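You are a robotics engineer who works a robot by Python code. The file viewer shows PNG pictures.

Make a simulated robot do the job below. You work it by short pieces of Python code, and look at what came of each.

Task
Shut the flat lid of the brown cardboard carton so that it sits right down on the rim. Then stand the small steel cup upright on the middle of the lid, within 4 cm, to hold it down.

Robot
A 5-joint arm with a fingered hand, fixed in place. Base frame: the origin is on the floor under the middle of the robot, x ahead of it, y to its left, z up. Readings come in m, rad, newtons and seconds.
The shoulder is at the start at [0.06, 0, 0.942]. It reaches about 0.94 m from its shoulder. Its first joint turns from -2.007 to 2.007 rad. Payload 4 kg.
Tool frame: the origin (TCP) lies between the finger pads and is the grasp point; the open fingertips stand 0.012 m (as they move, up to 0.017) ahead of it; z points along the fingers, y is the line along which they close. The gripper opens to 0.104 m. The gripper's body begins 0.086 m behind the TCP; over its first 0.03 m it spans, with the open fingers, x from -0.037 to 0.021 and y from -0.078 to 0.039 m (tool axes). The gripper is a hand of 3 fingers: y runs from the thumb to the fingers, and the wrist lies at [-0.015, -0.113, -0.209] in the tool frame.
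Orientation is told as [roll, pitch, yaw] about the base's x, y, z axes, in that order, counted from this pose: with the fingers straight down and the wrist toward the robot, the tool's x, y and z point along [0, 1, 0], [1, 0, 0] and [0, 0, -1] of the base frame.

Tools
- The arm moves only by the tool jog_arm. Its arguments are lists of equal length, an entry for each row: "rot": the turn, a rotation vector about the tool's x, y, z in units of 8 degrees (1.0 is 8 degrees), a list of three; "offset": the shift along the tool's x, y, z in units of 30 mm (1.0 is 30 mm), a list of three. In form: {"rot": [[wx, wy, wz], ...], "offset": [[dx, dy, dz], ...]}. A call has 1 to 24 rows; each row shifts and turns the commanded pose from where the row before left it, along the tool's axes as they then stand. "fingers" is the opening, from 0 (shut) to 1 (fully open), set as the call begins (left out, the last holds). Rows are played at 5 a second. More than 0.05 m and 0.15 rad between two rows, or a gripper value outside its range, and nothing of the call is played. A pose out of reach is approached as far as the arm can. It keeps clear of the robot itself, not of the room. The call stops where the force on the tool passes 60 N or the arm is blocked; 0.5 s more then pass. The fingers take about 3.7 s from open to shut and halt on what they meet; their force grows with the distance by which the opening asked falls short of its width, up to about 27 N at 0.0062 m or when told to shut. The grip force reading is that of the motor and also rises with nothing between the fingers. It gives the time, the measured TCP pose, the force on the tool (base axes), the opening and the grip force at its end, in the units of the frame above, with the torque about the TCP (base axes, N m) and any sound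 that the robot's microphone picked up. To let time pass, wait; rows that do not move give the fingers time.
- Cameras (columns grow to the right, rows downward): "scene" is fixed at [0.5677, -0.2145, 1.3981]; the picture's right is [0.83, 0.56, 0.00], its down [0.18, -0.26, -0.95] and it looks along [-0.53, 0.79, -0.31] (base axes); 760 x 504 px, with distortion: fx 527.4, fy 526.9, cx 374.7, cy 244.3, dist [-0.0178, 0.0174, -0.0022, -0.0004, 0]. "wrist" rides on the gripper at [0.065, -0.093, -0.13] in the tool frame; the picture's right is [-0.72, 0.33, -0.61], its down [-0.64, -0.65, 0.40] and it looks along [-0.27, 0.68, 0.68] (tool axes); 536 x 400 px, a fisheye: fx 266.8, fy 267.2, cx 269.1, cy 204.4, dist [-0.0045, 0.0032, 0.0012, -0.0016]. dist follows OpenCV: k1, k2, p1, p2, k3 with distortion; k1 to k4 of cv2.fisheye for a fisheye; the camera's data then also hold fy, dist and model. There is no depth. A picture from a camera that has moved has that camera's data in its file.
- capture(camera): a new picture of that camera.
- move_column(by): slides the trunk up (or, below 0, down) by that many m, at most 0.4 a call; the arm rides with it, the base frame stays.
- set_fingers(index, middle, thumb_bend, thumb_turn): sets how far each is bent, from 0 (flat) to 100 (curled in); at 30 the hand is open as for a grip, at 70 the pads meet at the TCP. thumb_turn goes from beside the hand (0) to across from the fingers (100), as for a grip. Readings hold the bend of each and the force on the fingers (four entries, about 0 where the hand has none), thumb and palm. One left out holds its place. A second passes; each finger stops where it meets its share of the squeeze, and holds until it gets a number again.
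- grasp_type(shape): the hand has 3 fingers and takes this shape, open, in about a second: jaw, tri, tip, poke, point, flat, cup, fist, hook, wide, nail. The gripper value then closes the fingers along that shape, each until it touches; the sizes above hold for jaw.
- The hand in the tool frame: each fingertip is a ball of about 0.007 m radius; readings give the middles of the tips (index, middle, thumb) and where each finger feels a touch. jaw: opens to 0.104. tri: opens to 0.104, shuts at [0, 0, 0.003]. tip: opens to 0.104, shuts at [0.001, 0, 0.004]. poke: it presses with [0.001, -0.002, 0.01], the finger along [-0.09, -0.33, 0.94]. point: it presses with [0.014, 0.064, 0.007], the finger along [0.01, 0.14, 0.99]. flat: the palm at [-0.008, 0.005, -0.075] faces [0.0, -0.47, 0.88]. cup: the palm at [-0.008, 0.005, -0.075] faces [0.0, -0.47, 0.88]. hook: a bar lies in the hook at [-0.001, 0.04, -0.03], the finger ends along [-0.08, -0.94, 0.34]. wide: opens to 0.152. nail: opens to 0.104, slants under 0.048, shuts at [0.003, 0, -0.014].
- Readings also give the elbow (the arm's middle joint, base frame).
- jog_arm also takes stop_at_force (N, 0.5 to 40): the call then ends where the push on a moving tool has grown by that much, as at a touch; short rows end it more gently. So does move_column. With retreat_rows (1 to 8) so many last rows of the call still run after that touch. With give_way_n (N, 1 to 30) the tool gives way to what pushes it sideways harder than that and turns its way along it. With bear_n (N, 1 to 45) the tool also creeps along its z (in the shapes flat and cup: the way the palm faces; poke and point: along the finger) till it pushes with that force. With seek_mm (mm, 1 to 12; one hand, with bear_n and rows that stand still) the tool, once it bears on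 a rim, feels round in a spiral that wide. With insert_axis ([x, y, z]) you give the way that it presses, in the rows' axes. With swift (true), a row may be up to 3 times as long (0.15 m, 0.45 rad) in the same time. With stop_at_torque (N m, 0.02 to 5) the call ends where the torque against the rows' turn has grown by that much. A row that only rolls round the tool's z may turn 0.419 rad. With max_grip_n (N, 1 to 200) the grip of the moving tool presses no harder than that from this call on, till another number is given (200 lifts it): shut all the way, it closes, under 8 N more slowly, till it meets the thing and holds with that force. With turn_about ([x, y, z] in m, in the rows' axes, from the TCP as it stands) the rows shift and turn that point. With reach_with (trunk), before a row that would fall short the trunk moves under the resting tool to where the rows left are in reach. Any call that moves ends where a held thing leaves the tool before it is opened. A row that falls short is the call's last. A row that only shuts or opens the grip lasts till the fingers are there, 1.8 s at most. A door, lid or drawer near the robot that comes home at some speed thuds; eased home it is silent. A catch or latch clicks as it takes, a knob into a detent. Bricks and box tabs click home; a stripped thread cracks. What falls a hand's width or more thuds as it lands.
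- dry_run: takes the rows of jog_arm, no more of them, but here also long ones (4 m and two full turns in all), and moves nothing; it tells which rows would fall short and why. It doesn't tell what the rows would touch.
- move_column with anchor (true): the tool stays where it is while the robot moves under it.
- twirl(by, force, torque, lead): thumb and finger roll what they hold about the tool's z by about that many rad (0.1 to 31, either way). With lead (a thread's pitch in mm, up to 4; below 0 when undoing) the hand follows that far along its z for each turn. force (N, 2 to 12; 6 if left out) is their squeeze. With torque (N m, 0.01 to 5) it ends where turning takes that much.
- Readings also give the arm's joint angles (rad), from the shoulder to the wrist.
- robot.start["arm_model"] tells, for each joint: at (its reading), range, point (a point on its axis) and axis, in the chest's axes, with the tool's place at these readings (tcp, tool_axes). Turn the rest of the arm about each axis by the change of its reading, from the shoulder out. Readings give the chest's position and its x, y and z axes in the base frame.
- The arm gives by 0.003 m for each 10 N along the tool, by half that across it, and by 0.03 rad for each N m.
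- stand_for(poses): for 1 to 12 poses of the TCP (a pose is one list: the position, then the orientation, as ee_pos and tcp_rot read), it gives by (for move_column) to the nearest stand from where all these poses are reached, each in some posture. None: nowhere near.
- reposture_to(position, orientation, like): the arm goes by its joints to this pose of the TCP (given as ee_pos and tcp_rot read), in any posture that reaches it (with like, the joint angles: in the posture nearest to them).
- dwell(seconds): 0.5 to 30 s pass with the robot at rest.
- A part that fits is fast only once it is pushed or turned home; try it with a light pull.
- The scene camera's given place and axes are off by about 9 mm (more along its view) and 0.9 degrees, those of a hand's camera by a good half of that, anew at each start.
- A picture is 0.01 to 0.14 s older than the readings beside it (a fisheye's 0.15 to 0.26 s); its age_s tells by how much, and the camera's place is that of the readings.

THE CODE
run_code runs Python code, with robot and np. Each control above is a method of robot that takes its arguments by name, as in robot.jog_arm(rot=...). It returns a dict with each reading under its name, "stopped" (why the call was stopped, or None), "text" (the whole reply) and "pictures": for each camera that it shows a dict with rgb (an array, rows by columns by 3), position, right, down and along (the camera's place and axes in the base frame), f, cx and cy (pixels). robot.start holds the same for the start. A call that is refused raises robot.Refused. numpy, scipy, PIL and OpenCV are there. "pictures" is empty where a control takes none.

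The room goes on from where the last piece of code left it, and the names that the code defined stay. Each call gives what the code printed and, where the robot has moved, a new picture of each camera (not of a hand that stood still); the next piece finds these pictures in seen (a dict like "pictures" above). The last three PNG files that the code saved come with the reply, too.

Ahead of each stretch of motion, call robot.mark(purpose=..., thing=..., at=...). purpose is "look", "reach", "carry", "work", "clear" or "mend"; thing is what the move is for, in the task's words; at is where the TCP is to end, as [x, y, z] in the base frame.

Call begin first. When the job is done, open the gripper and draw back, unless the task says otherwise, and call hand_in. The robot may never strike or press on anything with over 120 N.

Request:
begin()

```text
The code runs in /workdir/runs/start0.
t: 0.0
ee_pos: [0.1443, 0.2626, 1.3398]
tcp_rot: [0.001, 0.0, 1.202]
force: [-0.3, 0.2, -0.5]
torque: [0.01, 0.0, -0.03]
opening: 0.1039
gripper_force: 0.2
shape: jaw
bend: [30.0, 30.0, 30.0, 97.0]
finger forces: [0.0, 0.0, 0.1, 0.0, 0.0, 0.1]
fingertips: [[0.0064, 0.0587, 0.0032], [-0.0113, 0.0595, 0.0038], [-0.0004, -0.0599, 0.0021]]
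joint angles: [-1.203, -0.311, 0.0, 1.112, 0.0, 1.693, 0.002]
elbow: [0.0342, -0.0635, 1.2766]
trunk travel left (down, up): [-0.455, 0.535]
chest position: [-0.0001, 0.0005, 0.9424]
chest axes: [[1.0, 0.0, 0.0], [0.0, 1.0, -0.0001], [0.0, 0.0001, 1.0]]
at 0 s; pictures: scene, wrist
```

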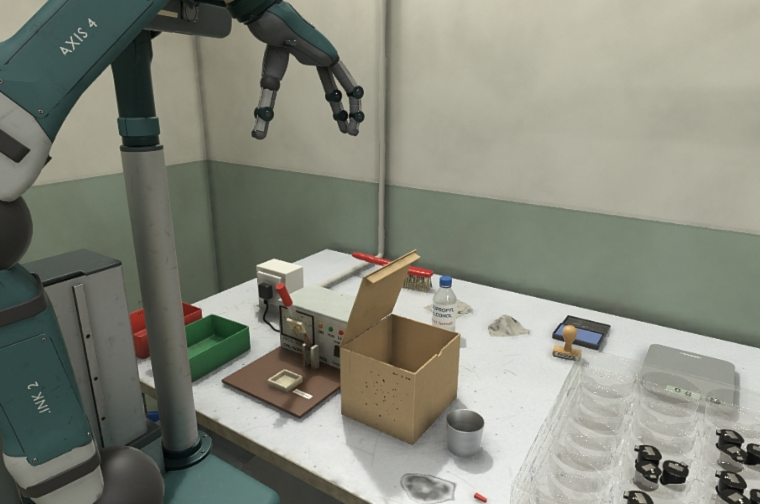

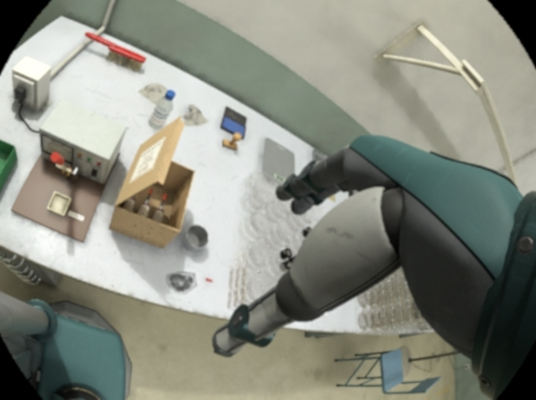

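```python
import cv2, json
from PIL import Image
s=robot.start
for k,v in s.items():
    if k!='pictures': print(k, v)
for c,p in s['pictures'].items():
    print(c,{k:v for k,v in p.items() if k!='rgb'})
P0=s['pictures']
def crop(p,box,z,name):
    im=Image.fromarray(np.asarray(p['rgb']).astype(np.uint8)).crop(box)
    im=im.resize((im.width*z,im.height*z),Image.BICUBIC); im.save(name)
crop(P0['scene'],(320,230,520,480),5,'a.png')
crop(P0['wrist'],(90,100,230,270),7,'b.png')
```

```text
stopped None
text t: 0.0
ee_pos: [0.1443, 0.2626, 1.3398]
tcp_rot: [0.001, 0.0, 1.202]
force: [-0.3, 0.2, -0.5]
torque: [0.01, 0.0, -0.03]
opening: 0.1039
gripper_force: 0.2
shape: jaw
bend: [30.0, 30.0, 30.0, 97.0]
finger forces: [0.0, 0.0, 0.1, 0.0, 0.0, 0.1]
fingertips: [[0.0064, 0.0587, 0.0032], [-0.0113, 0.0595, 0.0038], [-0.0004, -0.0599, 0.0021]]
joint angles: [-1.203, -0.311, 0.0, 1.112, 0.0, 1.693, 0.002]
elbow: [0.0342, -0.0635, 1.2766]
trunk travel left (down, up): [-0.455, 0.535]
chest position: [-0.0001, 0.0005, 0.9424]
chest axes: [[1.0, 0.0, 0.0], [0.0, 1.0, -0.0001], [0.0, 0.0001, 1.0]]
t 0.0
ee_pos [0.1443, 0.2626, 1.3398]
tcp_rot [0.001, 0.0, 1.202]
force [-0.3, 0.2, -0.5]
torque [0.01, 0.0, -0.03]
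opening 0.1039
gripper_force 0.2
shape jaw
bend [30.0, 30.0, 30.0, 97.0]
finger forces [0.0, 0.0, 0.1, 0.0, 0.0, 0.1]
fingertips [[0.0064, 0.0587, 0.0032], [-0.0113, 0.0595, 0.0038], [-0.0004, -0.0599, 0.0021]]
joint angles [-1.203, -0.311, 0.0, 1.112, 0.0, 1.693, 0.002]
elbow [0.0342, -0.0635, 1.2766]
trunk travel left (down, up) [-0.455, 0.535]
chest position [-0.0001, 0.0005, 0.9424]
chest axes [[1.0, 0.0, 0.0], [0.0, 1.0, -0.0001], [0.0, 0.0001, 1.0]]
arm_model {'at': [-1.20218, -0.31032, 0.0, 1.11247, 0.0, 1.69314, 0.00175], 'range': [[-1.95477, 1.95477], [-0.31416, 2.70526], [0.0, 0.0], [0.03491, 2.56563], [0.0, 0.0], [-2.00713, 2.00713], [-3.00197, 3.00197]], 'point': [[0.06, -0.0001, -0.0999], [0.06, -0.0001, 0.0001], [0.0488, -0.0291, 0.097], [0.0355, -0.0636, 0.3346], [0.0555, -0.0118, 0.4404], [0.118, 0.1499, 0.608], [0.1332, 0.1893, 0.5522]], 'axis': [[0.0, 0.0001, -1.0], [-0.9328, 0.3603, 0.0001], [0.0, 0.0, 0.0], [-0.9328, 0.3603, 0.0001], [0.0, 0.0, 0.0], [-0.9328, 0.3603, 0.0001], [0.217, 0.5619, -0.7982]], 'slides': [False, False, False, False, False, False, False], 'tcp': [0.1448, 0.2614, 0.3989], 'tool_axes': [[-0.9323, 0.3616, 0.0011], [0.3616, 0.9323, 0.0007], [-0.0008, 0.001, -1.0]]}
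scene {'position': array([ 0.5677, -0.2145,  1.3981]), 'right': array([0.8284, 0.5602, 0.    ]), 'down': array([ 0.1755, -0.2596, -0.9496]), 'along': array([-0.532 ,  0.7866, -0.3134]), 'f': 527.4, 'cx': 374.7, 'cy': 244.3, 'fy': 526.9, 'dist': array([-0.0178,  0.0174, -0.0022, -0.0004,  0.    ]), 'model': 'radial', 'age_s': 0.095}
wrist {'position': array([0.0491, 0.1981, 1.4702]), 'right': array([0.7895, 0.0442, 0.6123]), 'down': array([ 0.3618, -0.8391, -0.4061]), 'along': array([ 0.4959,  0.542 , -0.6785]), 'f': 266.8, 'cx': 269.1, 'cy': 204.4, 'fy': 267.2, 'dist': array([-0.0045,  0.0032,  0.0012, -0.0016]), 'model': 'fisheye', 'age_s': 0.182}
at 0 s; pictures: a.png, b.png
```

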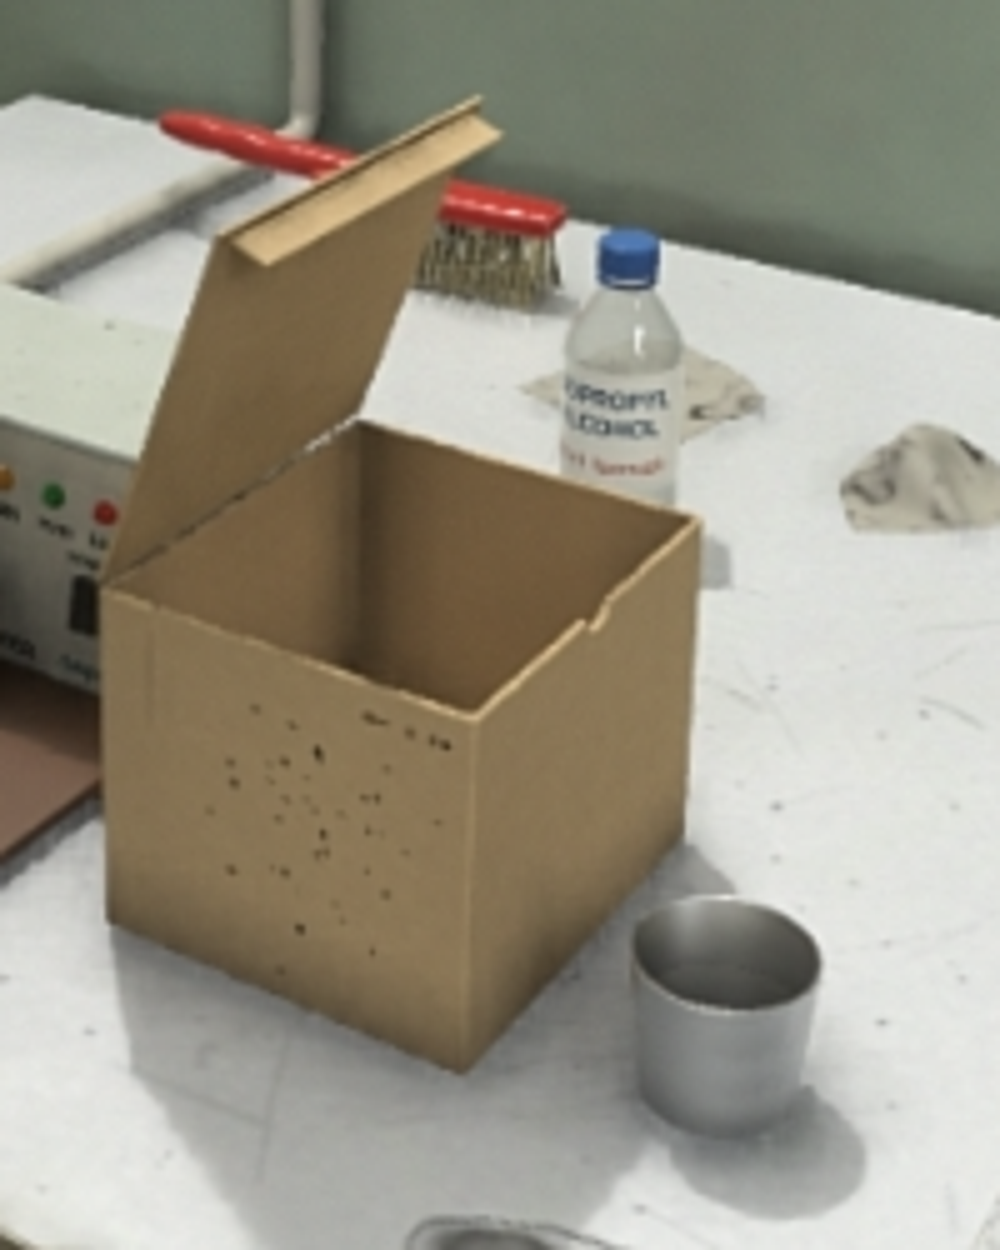

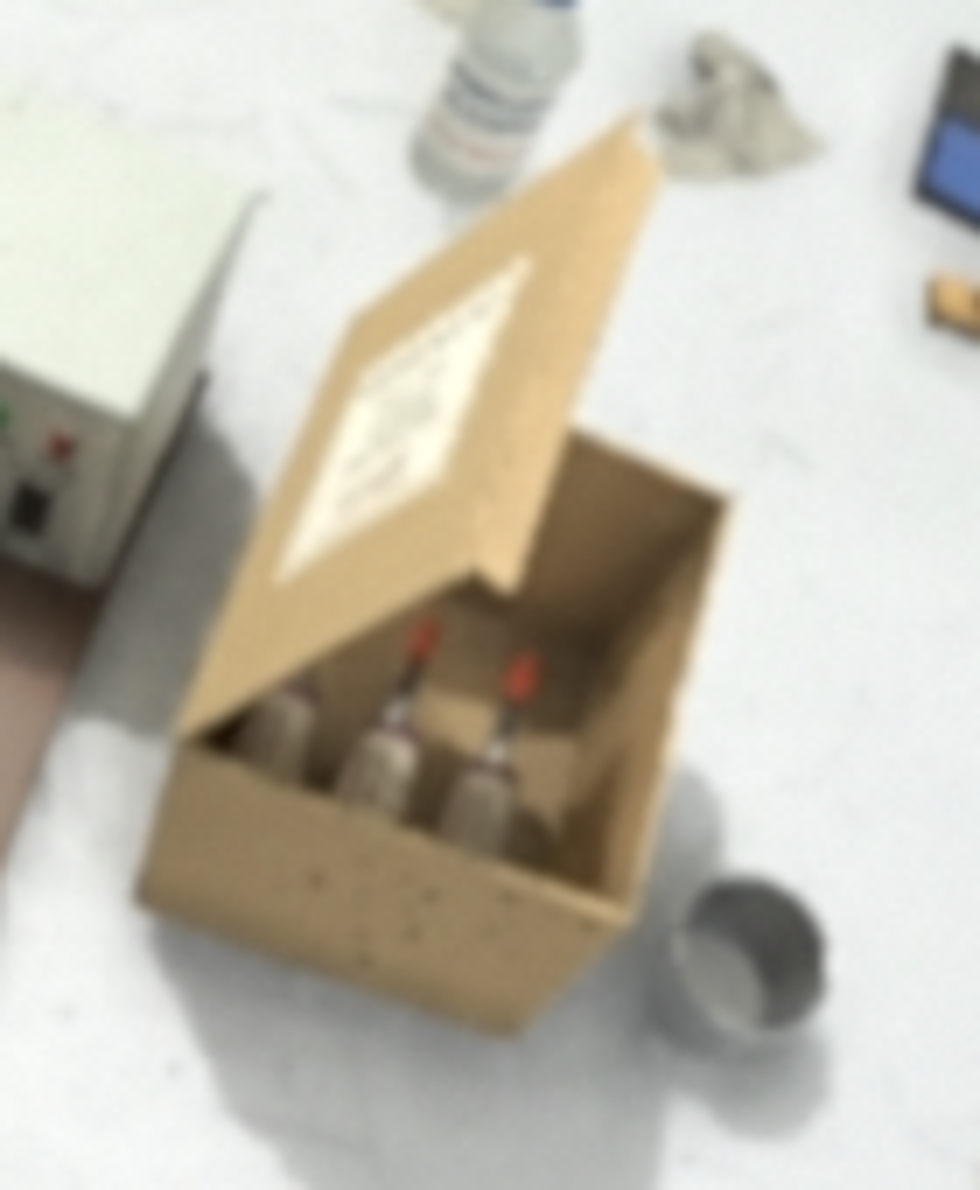

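```python
def KD(p): return np.array([[p['f'],0,p['cx']],[0,p['fy'],p['cy']],[0,0,1.]]),np.array(p['dist'],float)
def Rc(p): return np.array([p['right'],p['down'],p['along']]).T
def ray(p,uv):
    K,D=KD(p); a=np.array([[uv]],float)
    n=(cv2.fisheye.undistortPoints(a,K,D) if p['model']=='fisheye' else cv2.undistortPoints(a,K,D))[0,0]
    d=Rc(p)@np.array([n[0],n[1],1]); return np.array(p['position']),d/np.linalg.norm(d)
def proj(p,X):
    X=np.atleast_2d(np.array(X,float)); K,D=KD(p); c=(X-p['position'])@Rc(p)
    if p['model']=='fisheye': return cv2.fisheye.projectPoints(c[:,None,:].copy(),np.zeros(3),np.zeros(3),K,D)[0][:,0]
    return cv2.projectPoints(c,np.zeros(3),np.zeros(3),K,D)[0][:,0]
def tri(obs):
    A=np.zeros((3,3));b=np.zeros(3);rs=[ray(p,uv) for p,uv in obs]
    for o,d in rs:
        M=np.eye(3)-np.outer(d,d);A+=M;b+=M@o
    X=np.linalg.solve(A,b); return X,[np.linalg.norm(np.cross(X-o,d)) for o,d in rs]
def onz(p,uv,z):
    o,d=ray(p,uv); return o+d*(z-o[2])/d[2]
np.set_printoptions(precision=4,suppress=True)
A=lambda x,y:(320+(x+.5)/5-.5,230+(y+.5)/5-.5)
B=lambda x,y:(90+(x+.5)/7-.5,100+(y+.5)/7-.5)
pts={'hingeN':(A(103,588),B(181,738)),'frontN':(A(476,719),B(632,920)),'frontF':(A(701,518),B(733,497)),'hingeF':(A(358,420),B(352,320)),
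'lidN':(A(219,236),B(474,562)),'lidF':(A(480,97),B(638,116)),'botHN':(A(108,921),B(137,902)),'botFN':(A(464,1074),B(514,1040)),'flapN':(A(267,266),B(514,594)),'flapF':(A(502,134),B(665,170)),'cup':(A(727,953),B(748,955)),
'cap':(A(629,240),(171,93))}
for k,(a,b) in pts.items():
    print(k,*tri([(P0['scene'],a),(P0['wrist'],b)]))
```

```text
hingeN [0.0395 0.4574 0.9199] [np.float64(0.0018903590384512165), np.float64(0.001890359038451291)]
frontN [0.1985 0.4533 0.9233] [np.float64(0.0022735708653722074), np.float64(0.0022735708653721736)]
frontF [0.1968 0.6313 0.9206] [np.float64(0.0039148272716232075), np.float64(0.0039148272716231294)]
hingeF [0.0372 0.6364 0.9164] [np.float64(0.0032665798913919806), np.float64(0.0032665798913918283)]
lidN [0.0936 0.4586 1.0712] [np.float64(0.003904905552997453), np.float64(0.00390490555299735)]
lidF [0.0922 0.6334 1.0705] [np.float64(0.002477368265555501), np.float64(0.002477368265555622)]
botHN [0.0421 0.4533 0.7798] [np.float64(0.0025233682829010943), np.float64(0.002523368282901115)]
botFN [0.1995 0.452  0.7826] [np.float64(0.0031955913618993306), np.float64(0.003195591361899566)]
flapN [0.1086 0.4626 1.0615] [np.float64(0.0021989101022456244), np.float64(0.0021989101022455698)]
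flapF [0.1074 0.6258 1.0613] [np.float64(0.003465908038247667), np.float64(0.0034659080382477563)]
cup [0.2729 0.4987 0.8337] [np.float64(0.0018359079055622113), np.float64(0.0018359079055621668)]
cap [0.0484 0.8643 0.9257] [np.float64(0.004676676832291645), np.float64(0.004676676832291724)]
at 0 s; pictures: none, as the robot has not moved
```

```python
from scipy.spatial.transform import Rotation as Rot
from scipy.optimize import least_squares
R0=np.array([[0,1,0],[1,0,0],[0,0,-1.]]).T
def Rof(rpy): return Rot.from_euler('xyz',rpy).as_matrix()@R0
def rpyof(R): return Rot.from_matrix(R@R0.T).as_euler('xyz')
am=s['arm_model']; JI=[0,1,3,5,6]
def fk(q5,chest=np.array([0,0,0.9424])):
    q=np.zeros(7);q[JI]=q5
    p=np.array(am['tcp']);R=np.array(am['tool_axes']).T
    for j in JI[::-1]:
        a=np.array(am['axis'][j]);a/=np.linalg.norm(a);M=Rot.from_rotvec(a*(q[j]-am['at'][j])).as_matrix();o=np.array(am['point'][j])
        p=o+M@(p-o);R=M@R
    return p+chest,Rot.from_matrix(R).as_matrix()
def pose(p,phi=0.,yz=0.):
    def f(q):
        P,R=fk([*q,phi]);return np.r_[P-p,0.3*(R[2,1]-yz)]
    r=least_squares(f,[-1.3,0.3,1.2,1.0]); return fk([*r.x,phi])[1],np.r_[r.x,phi],r.cost
def rows(p0,Rs0,ps,Rs):
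    rot=[];off=[];p=np.array(p0);R=Rs0
    for P,Q in zip(ps,Rs):
        off.append((R.T@(P-p)/0.03).tolist());rot.append((Rot.from_matrix(R.T@Q).as_rotvec()/np.radians(8)).tolist());p=P;R=Q
    return dict(rot=rot,offset=off)
def ease(n):
    t=np.arange(1,n+1)/n; return 0.35*t+0.65*(3*t*t-2*t**3)
last=s
def cur(): return np.array(last['ee_pos']),Rof(last['tcp_rot'])
def show(r): print(r['text'])
p0,Rs0=cur()
goal=np.array([0.044,0.544,1.060])
ps=[p0+(goal-p0)*t for t in ease(14)]
Rs=[pose(p)[0] for p in ps]
for p in [p0,goal,[0.18,0.544,0.93],[0.273,0.499,0.815],[0.118,0.544,0.96]]:
    R,q,c=pose(np.array(p));print(p,rpyof(R),q,c)
rw=rows(p0,Rs0,ps,Rs)
print(robot.dry_run(**rw)['text'])
print(proj(P0['scene'],[P0['wrist']['position']]+[p0+Rs0@np.array(t) for t in s['fingertips']]))
crop(P0['scene'],(140,0,400,160),4,'a.png')
```

```text
[0.1443 0.2626 1.3398] [ 0.     -0.      1.2057] [-1.2057 -0.3116  1.1195  1.6881  0.    ] 4.280879656394078e-20
[0.044 0.544 1.06 ] [ 0.     -0.      1.5725] [-1.5725  0.1093  1.5849  0.8017  0.    ] 3.1391083607176435e-21
[0.18, 0.544, 0.93] [0.     0.     1.3266] [-1.3266  0.2187  1.8197  0.4576  0.    ] 3.546668456929343e-18
[0.273, 0.499, 0.815] [0.0001 0.     1.1396] [-1.1396  0.3507  2.005   0.1403  0.    ] 2.804571561420408e-20
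[0.118, 0.544, 0.96] [ 0.    -0.     1.437] [-1.437   0.1628  1.8035  0.5297  0.    ] 4.36382921975949e-19
would fall short: row 2, 3, 4, 5, 6, 7, 8, 9, 10, 11, 12, 13, 14 (row 2: the arm would meet the robot's body; short by 0.011 m and 0.017 rad; another posture of the arm reaches the last pose; with reach_with the robot looks for a place from which the rows are in reach)
fingertips at the last pose, as now bent (base frame): [[0.039, 0.601, 1.058], [0.056, 0.602, 1.057], [0.045, 0.484, 1.059]]
[[193.7925   1.2393]
 [343.4192 122.3162]
 [351.5987 123.9133]
 [255.683  127.4961]]
at 0 s; pictures: scene, wrist, a.png
```

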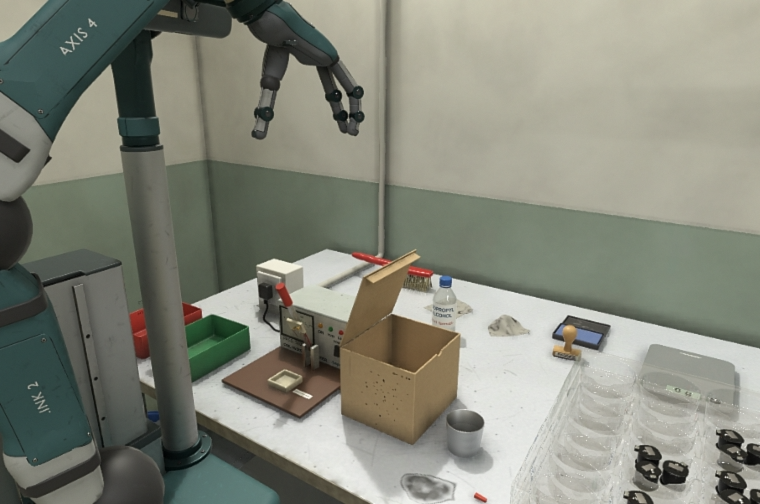

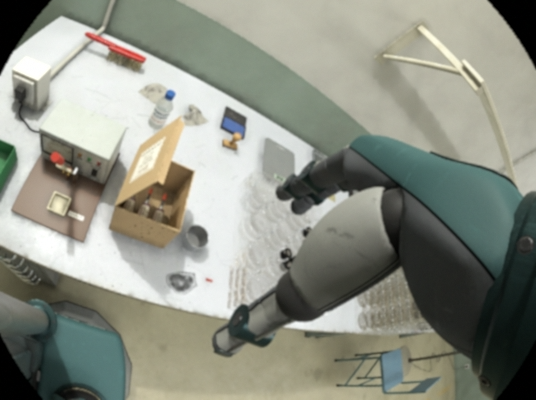

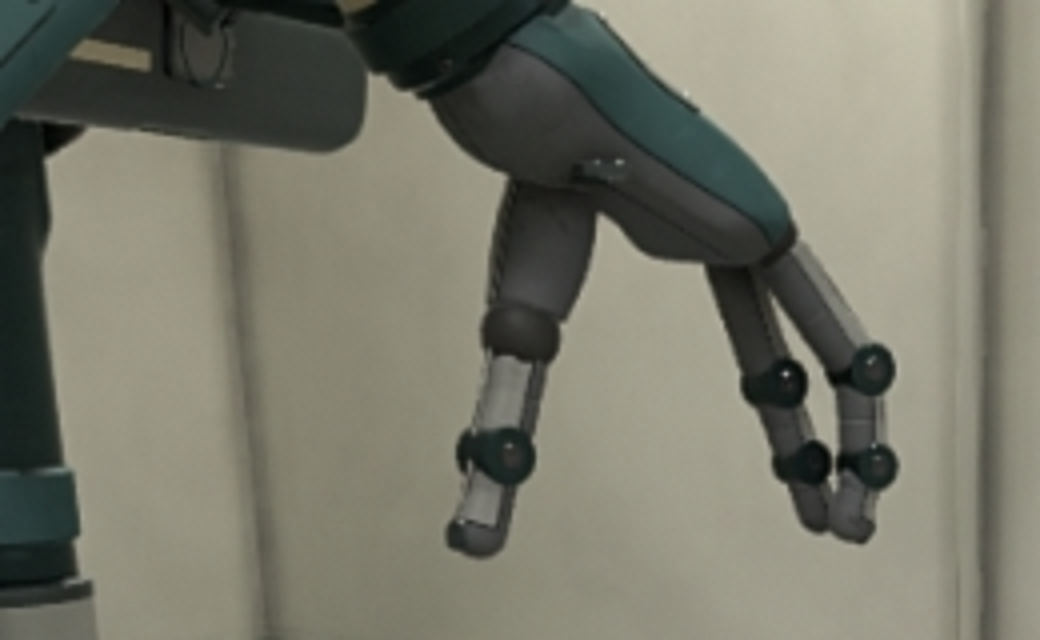

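```python
def bez(cs,ts):
    out=[]
    for t in ts:
        c=[np.array(x,float) for x in cs]
        while len(c)>1: c=[a*(1-t)+b*t for a,b in zip(c,c[1:])]
        out.append(c[0])
    return out
print(robot.stand_for(poses=[[*p,*rpyof(pose(np.array(p))[0])] for p in [goal.tolist(),[0.18,0.544,0.93],[0.273,0.499,0.815],[0.118,0.544,0.96]]])['text'])
for c1,c2 in [([0.16,0.40,1.28],[0.05,0.54,1.17]),([0.19,0.42,1.25],[0.05,0.54,1.17]),([0.22,0.50,1.2],[0.05,0.54,1.15])]:
    ps=bez([p0,c1,c2,goal],ease(16));Rs=[pose(p)[0] for p in ps]
    print(c1,robot.dry_run(**rows(p0,Rs0,ps,Rs))['text'])
```

```text
by: 0.0
[0.16, 0.4, 1.28] every row is in reach
fingertips at the last pose, as now bent (base frame): [[0.039, 0.601, 1.058], [0.056, 0.602, 1.057], [0.045, 0.484, 1.059]]
[0.19, 0.42, 1.25] every row is in reach
fingertips at the last pose, as now bent (base frame): [[0.039, 0.601, 1.058], [0.056, 0.602, 1.057], [0.045, 0.484, 1.059]]
[0.22, 0.5, 1.2] every row is in reach
fingertips at the last pose, as now bent (base frame): [[0.039, 0.601, 1.058], [0.056, 0.602, 1.057], [0.045, 0.484, 1.059]]
at 0 s; pictures: scene, wrist
```

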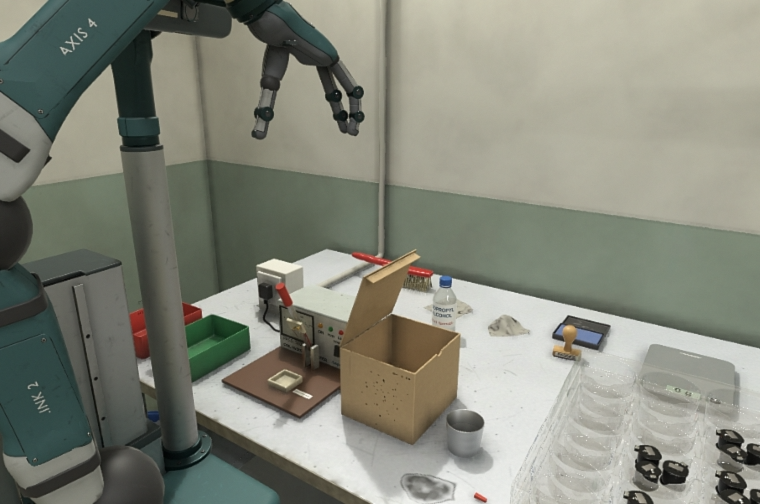

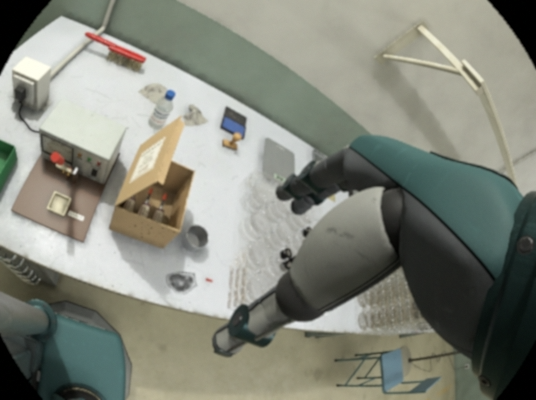

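```python
ps=bez([p0,[0.165,0.40,1.28],[0.044,0.54,1.17],goal],ease(16));Rs=[pose(p)[0] for p in ps]
robot.mark(purpose="reach",thing="flat lid of the brown cardboard carton",at=goal.tolist())
last=robot.jog_arm(**rows(p0,Rs0,ps,Rs),fingers=0.8);show(last)
```

```text
t: 3.7
ee_pos: [0.0452, 0.543, 1.0608]
tcp_rot: [-0.002, 0.003, 1.571]
force: [0.4, 0.1, -0.3]
torque: [0.02, 0.01, 0.05]
opening: 0.085
gripper_force: 0.1
shape: jaw
bend: [38.0, 38.0, 37.0, 98.0]
finger forces: [0.1, 0.0, 0.0, 0.1, 0.1, 0.0]
fingertips: [[0.0059, 0.0486, 0.0039], [-0.0108, 0.0483, 0.0045], [0.0003, -0.0499, 0.0026]]
joint angles: [-1.569, 0.108, 0.0, 1.583, 0.0, 0.808, -0.002]
elbow: [0.0604, 0.0743, 1.274]
joints allow a turn about the tool's z of: [0.0, 0.0]
trunk travel left (down, up): [-0.455, 0.535]
chest position: [-0.0001, 0.0006, 0.9424]
chest axes: [[1.0, 0.0, 0.0], [0.0, 1.0, -0.0002], [0.0, 0.0002, 1.0]]
at 4 s; pictures: scene, wrist
```

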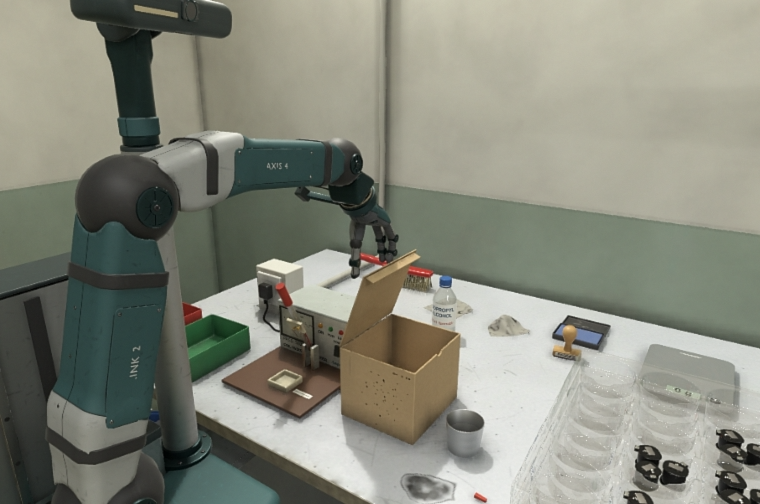

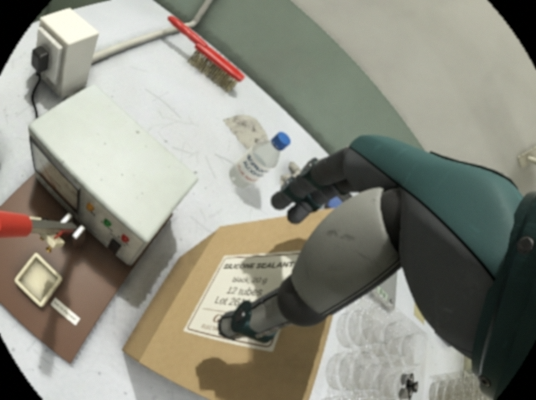

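```python
P1=dict(seen); L1=last
def avg(cam,n=6):
    ps=[robot.capture(camera=cam)['pictures'][cam] for i in range(n)]
    p=dict(ps[-1]);p['rgb']=np.mean([np.asarray(x['rgb'],float) for x in ps],0).astype(np.uint8);return p
P1={c:avg(c) for c in ['scene','wrist']}
crop(P1['scene'],(280,160,430,300),7,'a.png')
crop(P1['wrist'],(100,120,360,400),4,'b.png')
p,R=cur()
print(proj(P1['scene'],[P1['wrist']['position']]+[p+R@np.array(t) for t in last['fingertips']]))
print(proj(P1['wrist'],[p+R@np.array(t) for t in last['fingertips']]))
print(proj(P1['wrist'],[[0.0395,0.4574,0.9199],[0.0372,0.6364,0.9164],[0.0922,0.6334,1.0705],[0.0484,0.8643,0.9257]]))
```

```text
[[308.3658 199.2186]
 [381.8408 255.7201]
 [389.0168 257.6631]
 [354.1499 270.7052]]
[[279.3326 203.3796]
 [294.0095 217.8036]
 [233.0795 326.4676]]
[[141.5468 355.6192]
 [216.8705 224.5514]
 [344.3466 204.7143]
 [282.0976 138.5581]]
at 4 s; pictures: a.png, b.png
```

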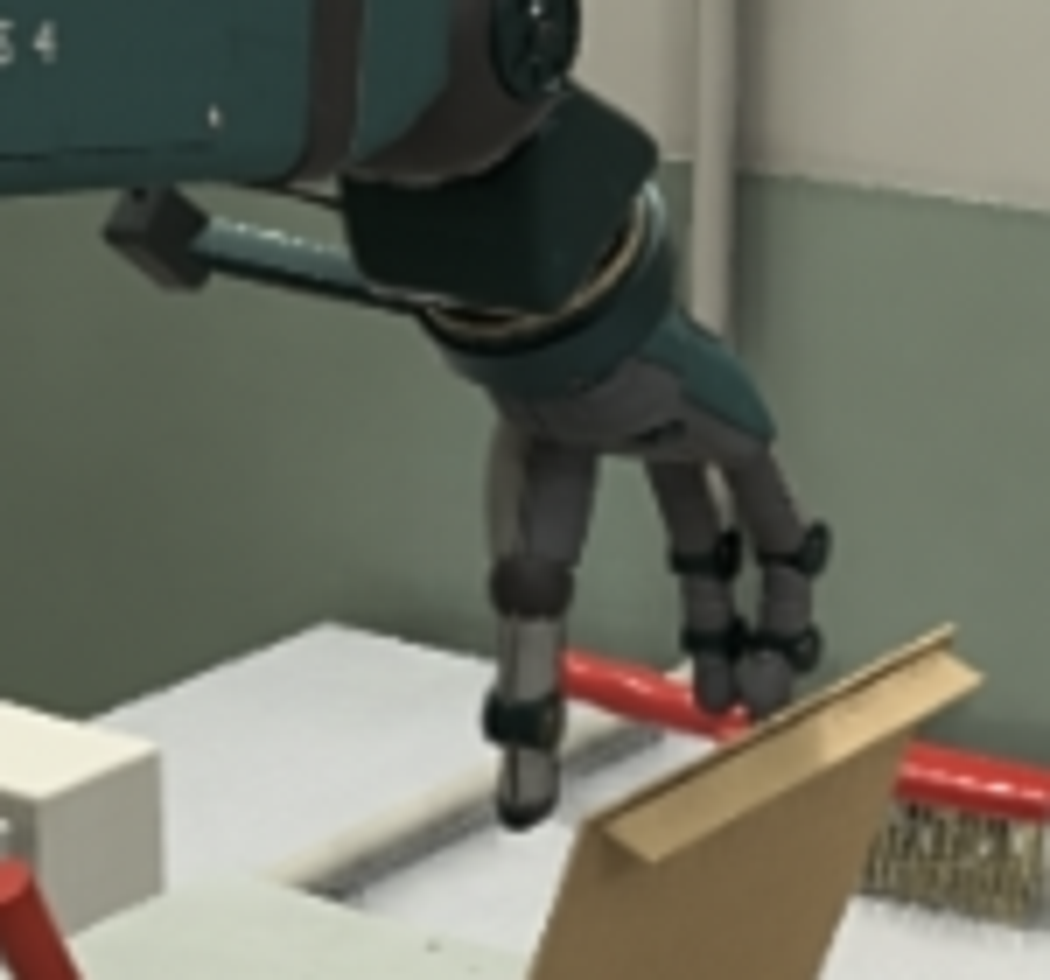

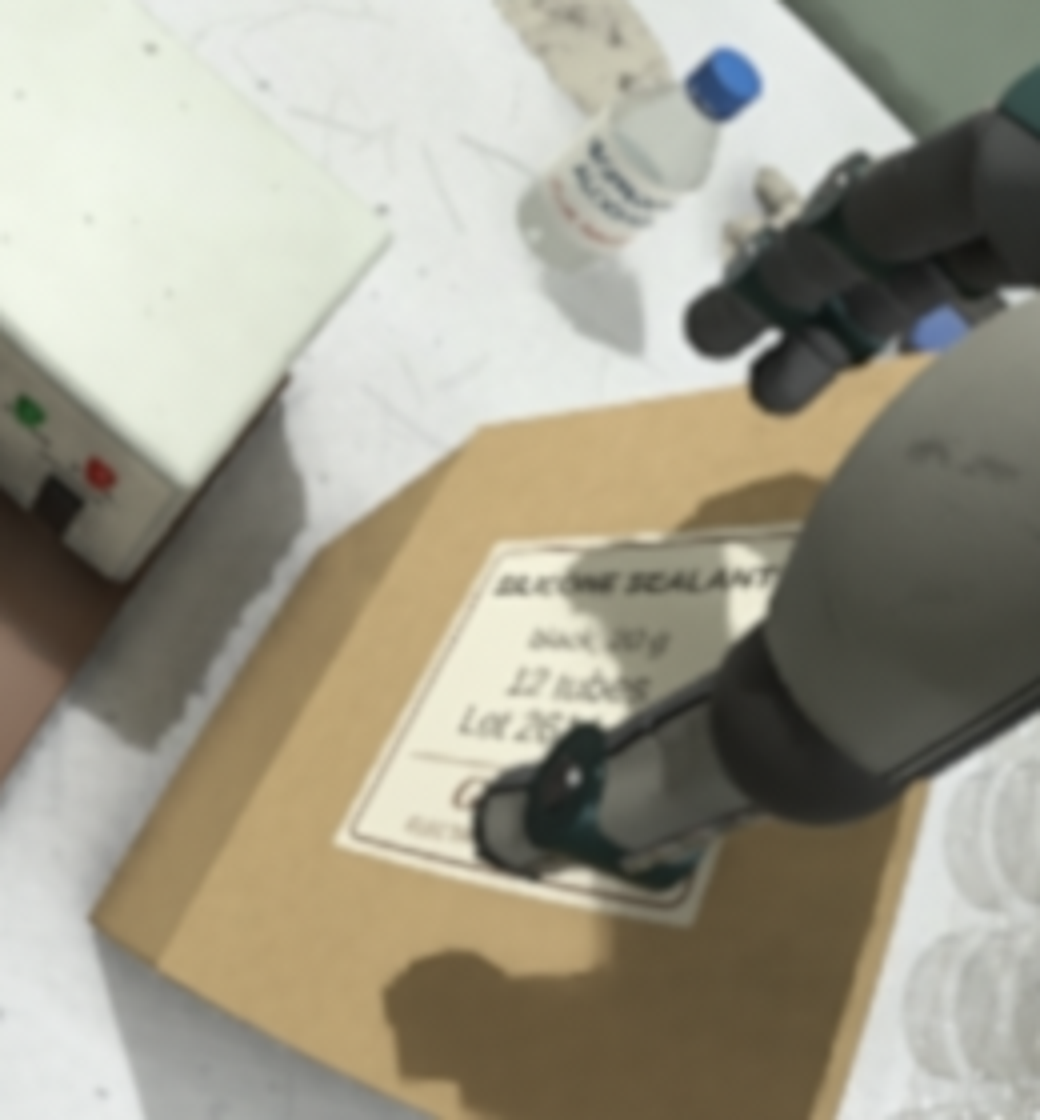

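```python
def C(x0,y0,z): return lambda x,y:(x0+(x+.5)/z-.5,y0+(y+.5)/z-.5)
def corr(p,x):
    q=dict(p);e=x[:6] if p['model']!='fisheye' else x[6:12]
    R=Rc(p);q['position']=np.array(p['position'])+R@e[:3];R2=R@Rot.from_rotvec(e[3:]).as_matrix()
    q['right'],q['down'],q['along']=R2.T;return q
def boxpts(b):
    cx,cy,yaw,L,W,z0,z1,th=b
    M=Rot.from_euler('z',yaw).as_matrix();f=lambda x,y,z:np.array([cx,cy,0])+M@np.array([x,y,z])
    return dict(hingeN=f(-L/2,-W/2,z1),hingeF=f(-L/2,W/2,z1),frontN=f(L/2,-W/2,z1),frontF=f(L/2,W/2,z1),botHN=f(-L/2,-W/2,z0),botFN=f(L/2,-W/2,z0),botHF=f(-L/2,W/2,z0),botFF=f(L/2,W/2,z0),
      lidN=f(-L/2+L*np.cos(th),-W/2,z1+L*np.sin(th)),lidF=f(-L/2+L*np.cos(th),W/2,z1+L*np.sin(th)))
a1=C(280,160,7);b1=C(100,120,4);a0=C(140,0,4)
obs=[]
for k,(a,b) in pts.items():
    if k not in('flapN','flapF'): obs+=[(P0['scene'],k,a,.6),(P0['wrist'],k,b,.8)]
obs+=[(P0['scene'],'botFF',A(684,836),.6),(P1['wrist'],'hingeN',b1(158,968),1),(P1['wrist'],'hingeF',b1(479,428),1),(P1['wrist'],'botHN',b1(89,917),1),(P1['wrist'],'botHF',b1(318,550),1),(P1['wrist'],'cap',b1(734,73),1.5)]
known={}
for nm,L,uvs,P in [('s0',s,[a0(818,513),a0(851,523),a0(480,535)],P0['scene']),('s1',L1,[a1(716,690),a1(762,695),a1(525,803)],P1['scene']),('w1',L1,[b1(719,323),b1(784,380),b1(520,825)],P1['wrist'])]:
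    for i in range(3):
        known[nm+str(i)]=np.array(L['ee_pos'])+Rof(L['tcp_rot'])@np.array(L['fingertips'][i]);obs.append((P,nm+str(i),uvs[i],1.0 if nm[0]=='s' else 2))
def res(x):
    d=boxpts(x[12:20]);d.update(known);d['cup']=x[20:23];d['cap']=x[23:26]
    r=[(proj(corr(P,x),d[k])[0]-uv)/sg for P,k,uv,sg in obs]
    return np.r_[np.ravel(r),x[:3]/[.005,.005,.009],x[3:6]/.01,x[6:9]/.0035,x[9:12]/.006]
fit=least_squares(res,np.r_[np.zeros(12),.118,.544,0,.159,.178,.78,.92,1.22,.273,.499,.834,.048,.864,.926],x_scale=0.01)
X=fit.x;sd=np.sqrt(np.diag(np.linalg.inv(fit.jac.T@fit.jac)))
print(X[:12],X[12:20],X[20:],sd[12:],fit.cost,sep='\n');print(boxpts(X[12:20]))
print([(o[1],np.round(r,1).tolist()) for o,r in zip(obs,fit.fun[:2*len(obs)].reshape(-1,2))])
sc=corr(P0['scene'],X)
print(np.linalg.norm(onz(sc,A(632,940),X[22])-onz(sc,A(822,966),X[22])))
crop(P1['scene'],(430,395,500,470),12,'a.png')
```

```text
[-0.0002 -0.0026 -0.0118  0.0032  0.0002 -0.0048  0.001   0.0024  0.0032
 -0.0003 -0.0049 -0.001 ]
[0.1203 0.5396 0.0022 0.1586 0.1749 0.7821 0.9264 1.2289]
[0.2743 0.4986 0.8358 0.0499 0.8572 0.9315]
[0.001  0.0014 0.0047 0.0008 0.0011 0.0021 0.0015 0.0062 0.0018 0.0031
 0.0031 0.0021 0.0048 0.003 ]
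18.53843295778264
{'hingeN': array([0.0412, 0.452 , 0.9264]), 'hingeF': array([0.0408, 0.6269, 0.9264]), 'frontN': array([0.1998, 0.4523, 0.9264]), 'frontF': array([0.1994, 0.6272, 0.9264]), 'botHN': array([0.0412, 0.452 , 0.7821]), 'botFN': array([0.1998, 0.4523, 0.7821]), 'botHF': array([0.0408, 0.6269, 0.7821]), 'botFF': array([0.1994, 0.6272, 0.7821]), 'lidN': array([0.0944, 0.4521, 1.0758]), 'lidF': array([0.094 , 0.627 , 1.0758])}
[('hingeN', [-0.5, -0.6]), ('hingeN', [-0.3, 0.5]), ('frontN', [0.8, -0.1]), ('frontN', [0.6, -0.5]), ('frontF', [1.0, -0.6]), ('frontF', [1.0, 0.2]), ('hingeF', [-0.3, -1.4]), ('hingeF', [0.4, 0.5]), ('lidN', [0.1, 0.4]), ('lidN', [-2.1, 1.8]), ('lidF', [-0.6, 1.3]), ('lidF', [0.5, -0.3]), ('botHN', [-0.1, -0.5]), ('botHN', [-1.1, -0.6]), ('botFN', [0.7, 0.4]), ('botFN', [-0.5, -0.3]), ('cup', [-0.5, 0.3]), ('cup', [1.0, -0.6]), ('cap', [-0.2, 0.4]), ('cap', [-0.2, -0.1]), ('botFF', [-0.1, -0.0]), ('hingeN', [0.9, -0.6]), ('hingeF', [0.0, 0.6]), ('botHN', [-0.8, -0.0]), ('botHF', [-0.5, -0.3]), ('cap', [0.9, -0.3]), ('s00', [0.4, 0.3]), ('s01', [0.2, -0.6]), ('s02', [-1.0, -0.1]), ('s10', [-0.2, 0.5]), ('s11', [0.3, 1.7]), ('s12', [-0.3, -0.9]), ('w10', [0.0, -0.1]), ('w11', [-0.6, 0.1]), ('w12', [0.8, -0.5])]
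0.06479303878727333
at 4 s; pictures: a.png
```

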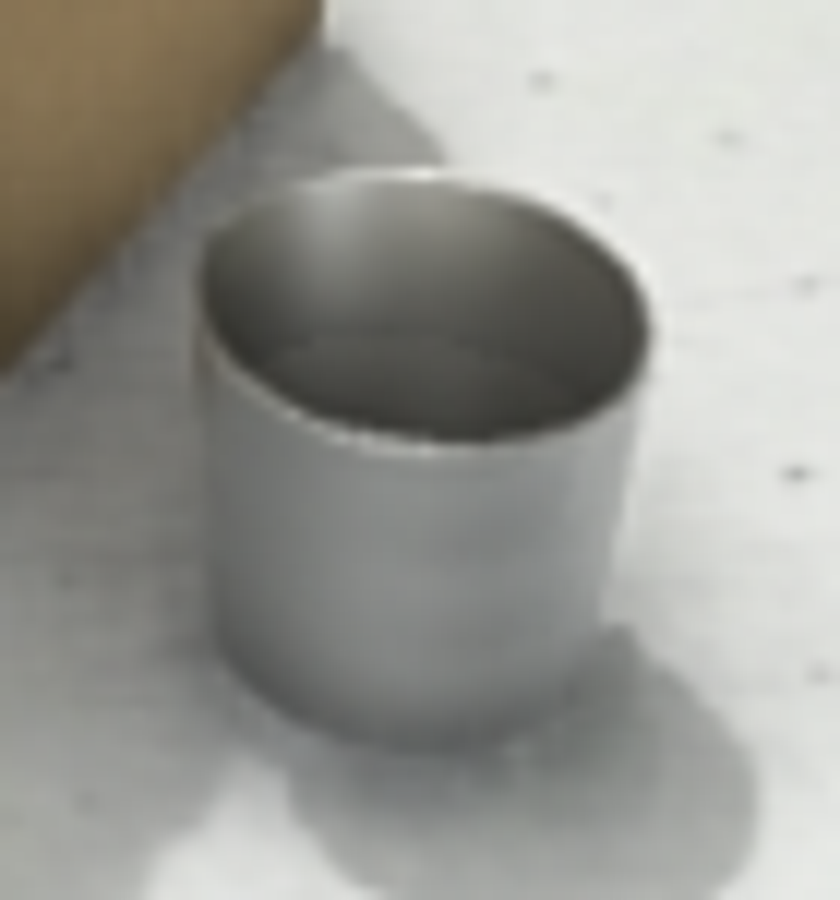

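```python
H=np.array([0.041,0.5396,0.926]);mid=np.array(last['fingertips'][1])
def tcp_for(th,r=0.137,n=0.010):
    tip=H+r*np.array([np.cos(th),0,np.sin(th)])+n*np.array([-np.sin(th),0,np.cos(th)])
    p=tip.copy()
    for i in range(3):
        p=tip-pose(p)[0]@mid;p[1]=H[1]
    return p
def resample(W,ts):
    W=np.array(W);d=np.r_[0,np.cumsum(np.linalg.norm(np.diff(W,axis=0),axis=1))]
    return [np.array([np.interp(t*d[-1],d,W[:,i]) for i in range(3)]) for t in ts]
p0,Rs0=cur()
W=[p0]+[tcp_for(t) for t in np.radians(np.linspace(68,10,20))]
ps=resample(W,ease(18));Rs=[pose(p)[0] for p in ps];print(np.array(ps))
rw=rows(p0,Rs0,ps,Rs);t=robot.dry_run(**rw)['text'];print(t)
if t.startswith('every'):
    robot.mark(purpose="work",thing="flat lid of the brown cardboard carton",at=tcp_for(0).tolist())
    last=robot.jog_arm(**rw);show(last)
    crop(robot.capture(camera='scene')['pictures']['scene'],(325,270,495,450),6,'a.png')
```

```text
[[0.0492 0.5425 1.0609]
 [0.0548 0.5417 1.061 ]
 [0.062  0.5407 1.0611]
 [0.0703 0.5396 1.0611]
 [0.0792 0.5396 1.0576]
 [0.0885 0.5396 1.053 ]
 [0.0979 0.5396 1.0472]
 [0.1071 0.5396 1.0404]
 [0.1158 0.5396 1.0326]
 [0.1238 0.5396 1.0241]
 [0.1309 0.5396 1.0151]
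 [0.137  0.5396 1.0059]
 [0.142  0.5396 0.9969]
 [0.146  0.5396 0.9882]
 [0.1492 0.5396 0.9803]
 [0.1514 0.5396 0.9735]
 [0.153  0.5396 0.968 ]
 [0.154  0.5396 0.9641]]
every row is in reach
fingertips at the last pose, as now bent (base frame): [[0.158, 0.589, 0.96], [0.174, 0.586, 0.96], [0.144, 0.491, 0.961]]
t: 7.6
ee_pos: [0.1536, 0.5399, 0.9635]
tcp_rot: [-0.003, 0.002, 1.374]
force: [0.0, 0.2, 0.4]
torque: [-0.03, 0.03, 0.0]
opening: 0.085
gripper_force: 0.1
shape: jaw
bend: [38.0, 38.0, 37.0, 98.0]
finger forces: [0.1, 0.0, 0.0, 0.0, 0.0, 0.0]
fingertips: [[0.0059, 0.0486, 0.0039], [-0.0108, 0.0483, 0.0045], [0.0003, -0.0499, 0.0026]]
joint angles: [-1.372, 0.162, 0.0, 1.791, 0.0, 0.545, -0.003]
elbow: [0.0776, 0.0907, 1.2693]
joints allow a turn about the tool's z of: [0.0, 0.0]
trunk travel left (down, up): [-0.455, 0.535]
chest position: [-0.0001, 0.0006, 0.9424]
chest axes: [[1.0, 0.0, 0.0], [0.0, 1.0, -0.0002], [0.0, 0.0002, 1.0]]
at 8 s; pictures: scene, wrist, a.png
```

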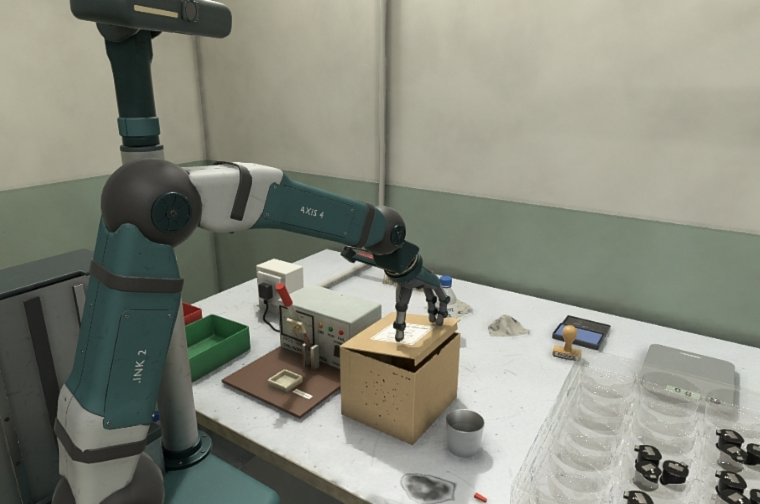

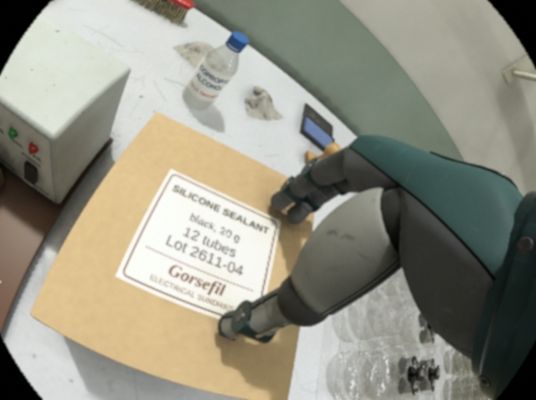

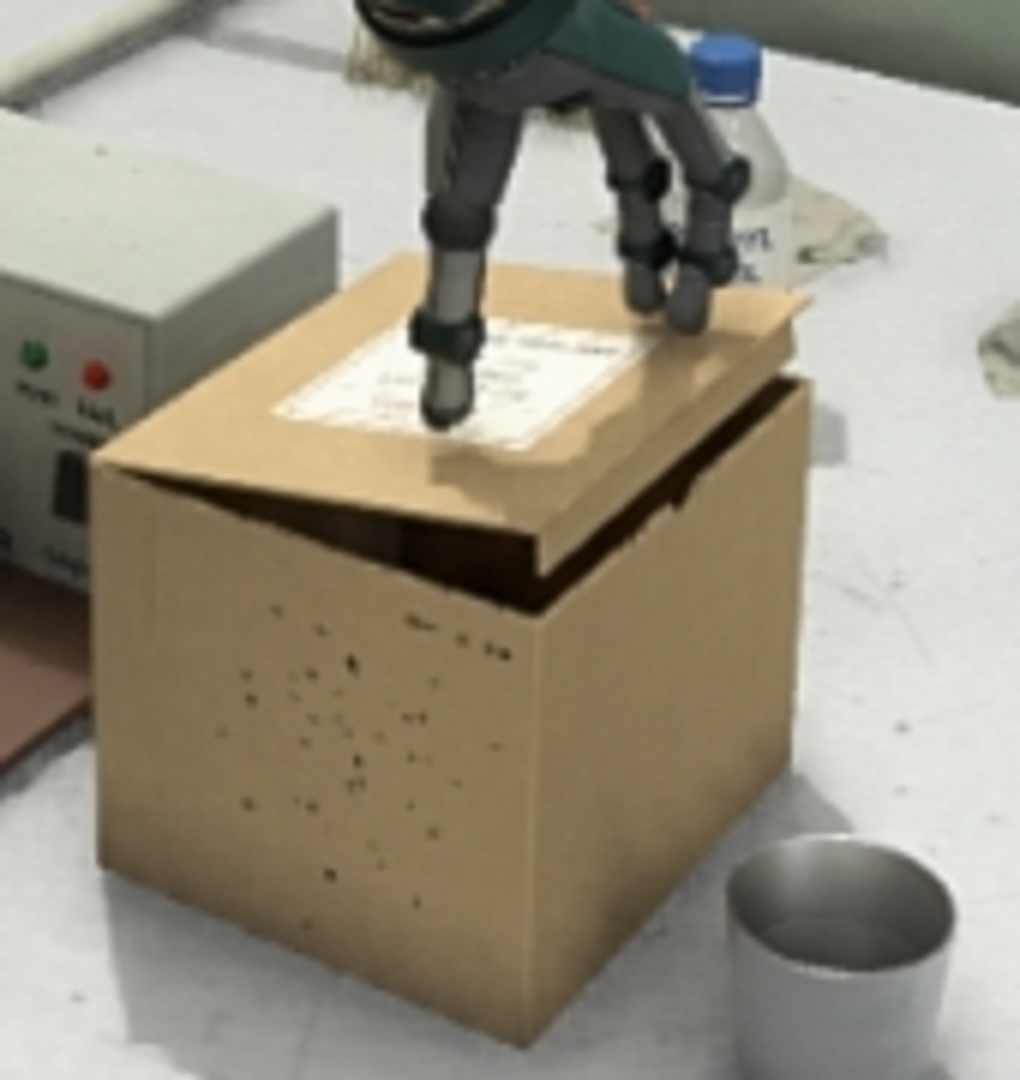

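```python
P2=dict(seen)
p0,Rs0=cur()
g=np.array([0.158,0.5396,0.931])
zs=[0.959,0.9545,0.950,0.946,0.943,0.941,0.939,0.9375,0.936,0.9345,0.933,0.932,0.931]
ps=[np.array([p0[0]+(g[0]-p0[0])*min(1,(p0[2]-z)/0.018),0.5396,z]) for z in zs];Rs=[pose(p)[0] for p in ps]
robot.mark(purpose="work",thing="flat lid of the brown cardboard carton",at=[0.158,0.5396,0.937])
last=robot.jog_arm(**rows(p0,Rs0,ps,Rs),stop_at_force=8);show(last)
P3={c:avg(c,4) for c in ['scene','wrist']};L3=last
crop(P3['scene'],(325,270,495,450),6,'a.png')
```

```text
t: 10.4
ee_pos: [0.1582, 0.5398, 0.939]
tcp_rot: [0.0, -0.012, 1.367]
force: [0.0, 0.4, 1.7]
torque: [0.09, -0.03, 0.04]
opening: 0.0819
gripper_force: 0.1
shape: jaw
bend: [38.0, 38.0, 39.0, 98.0]
finger forces: [0.0, 1.6, 0.0, 0.1, 0.0, 0.0]
fingertips: [[0.0059, 0.0486, 0.0039], [-0.0108, 0.0483, 0.0045], [-0.0007, -0.0491, 0.0022]]
touch: [-, [-0.0094, 0.0497, 0.0121], -]
joint angles: [-1.365, 0.18, 0.0, 1.845, 0.0, 0.459, 0.0]
elbow: [0.0809, 0.0961, 1.2666]
joints allow a turn about the tool's z of: [0.0, 0.0]
trunk travel left (down, up): [-0.455, 0.535]
chest position: [-0.0002, 0.0005, 0.9423]
chest axes: [[1.0, 0.0, 0.0001], [0.0, 1.0, -0.0001], [-0.0001, 0.0001, 1.0]]
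heard: thud
stopped in row 11: the force on the tool changed by as much as was asked; the commanded pose now lies on the row's line, as far along as the tool got
at 10 s; pictures: scene, wrist, a.png
```

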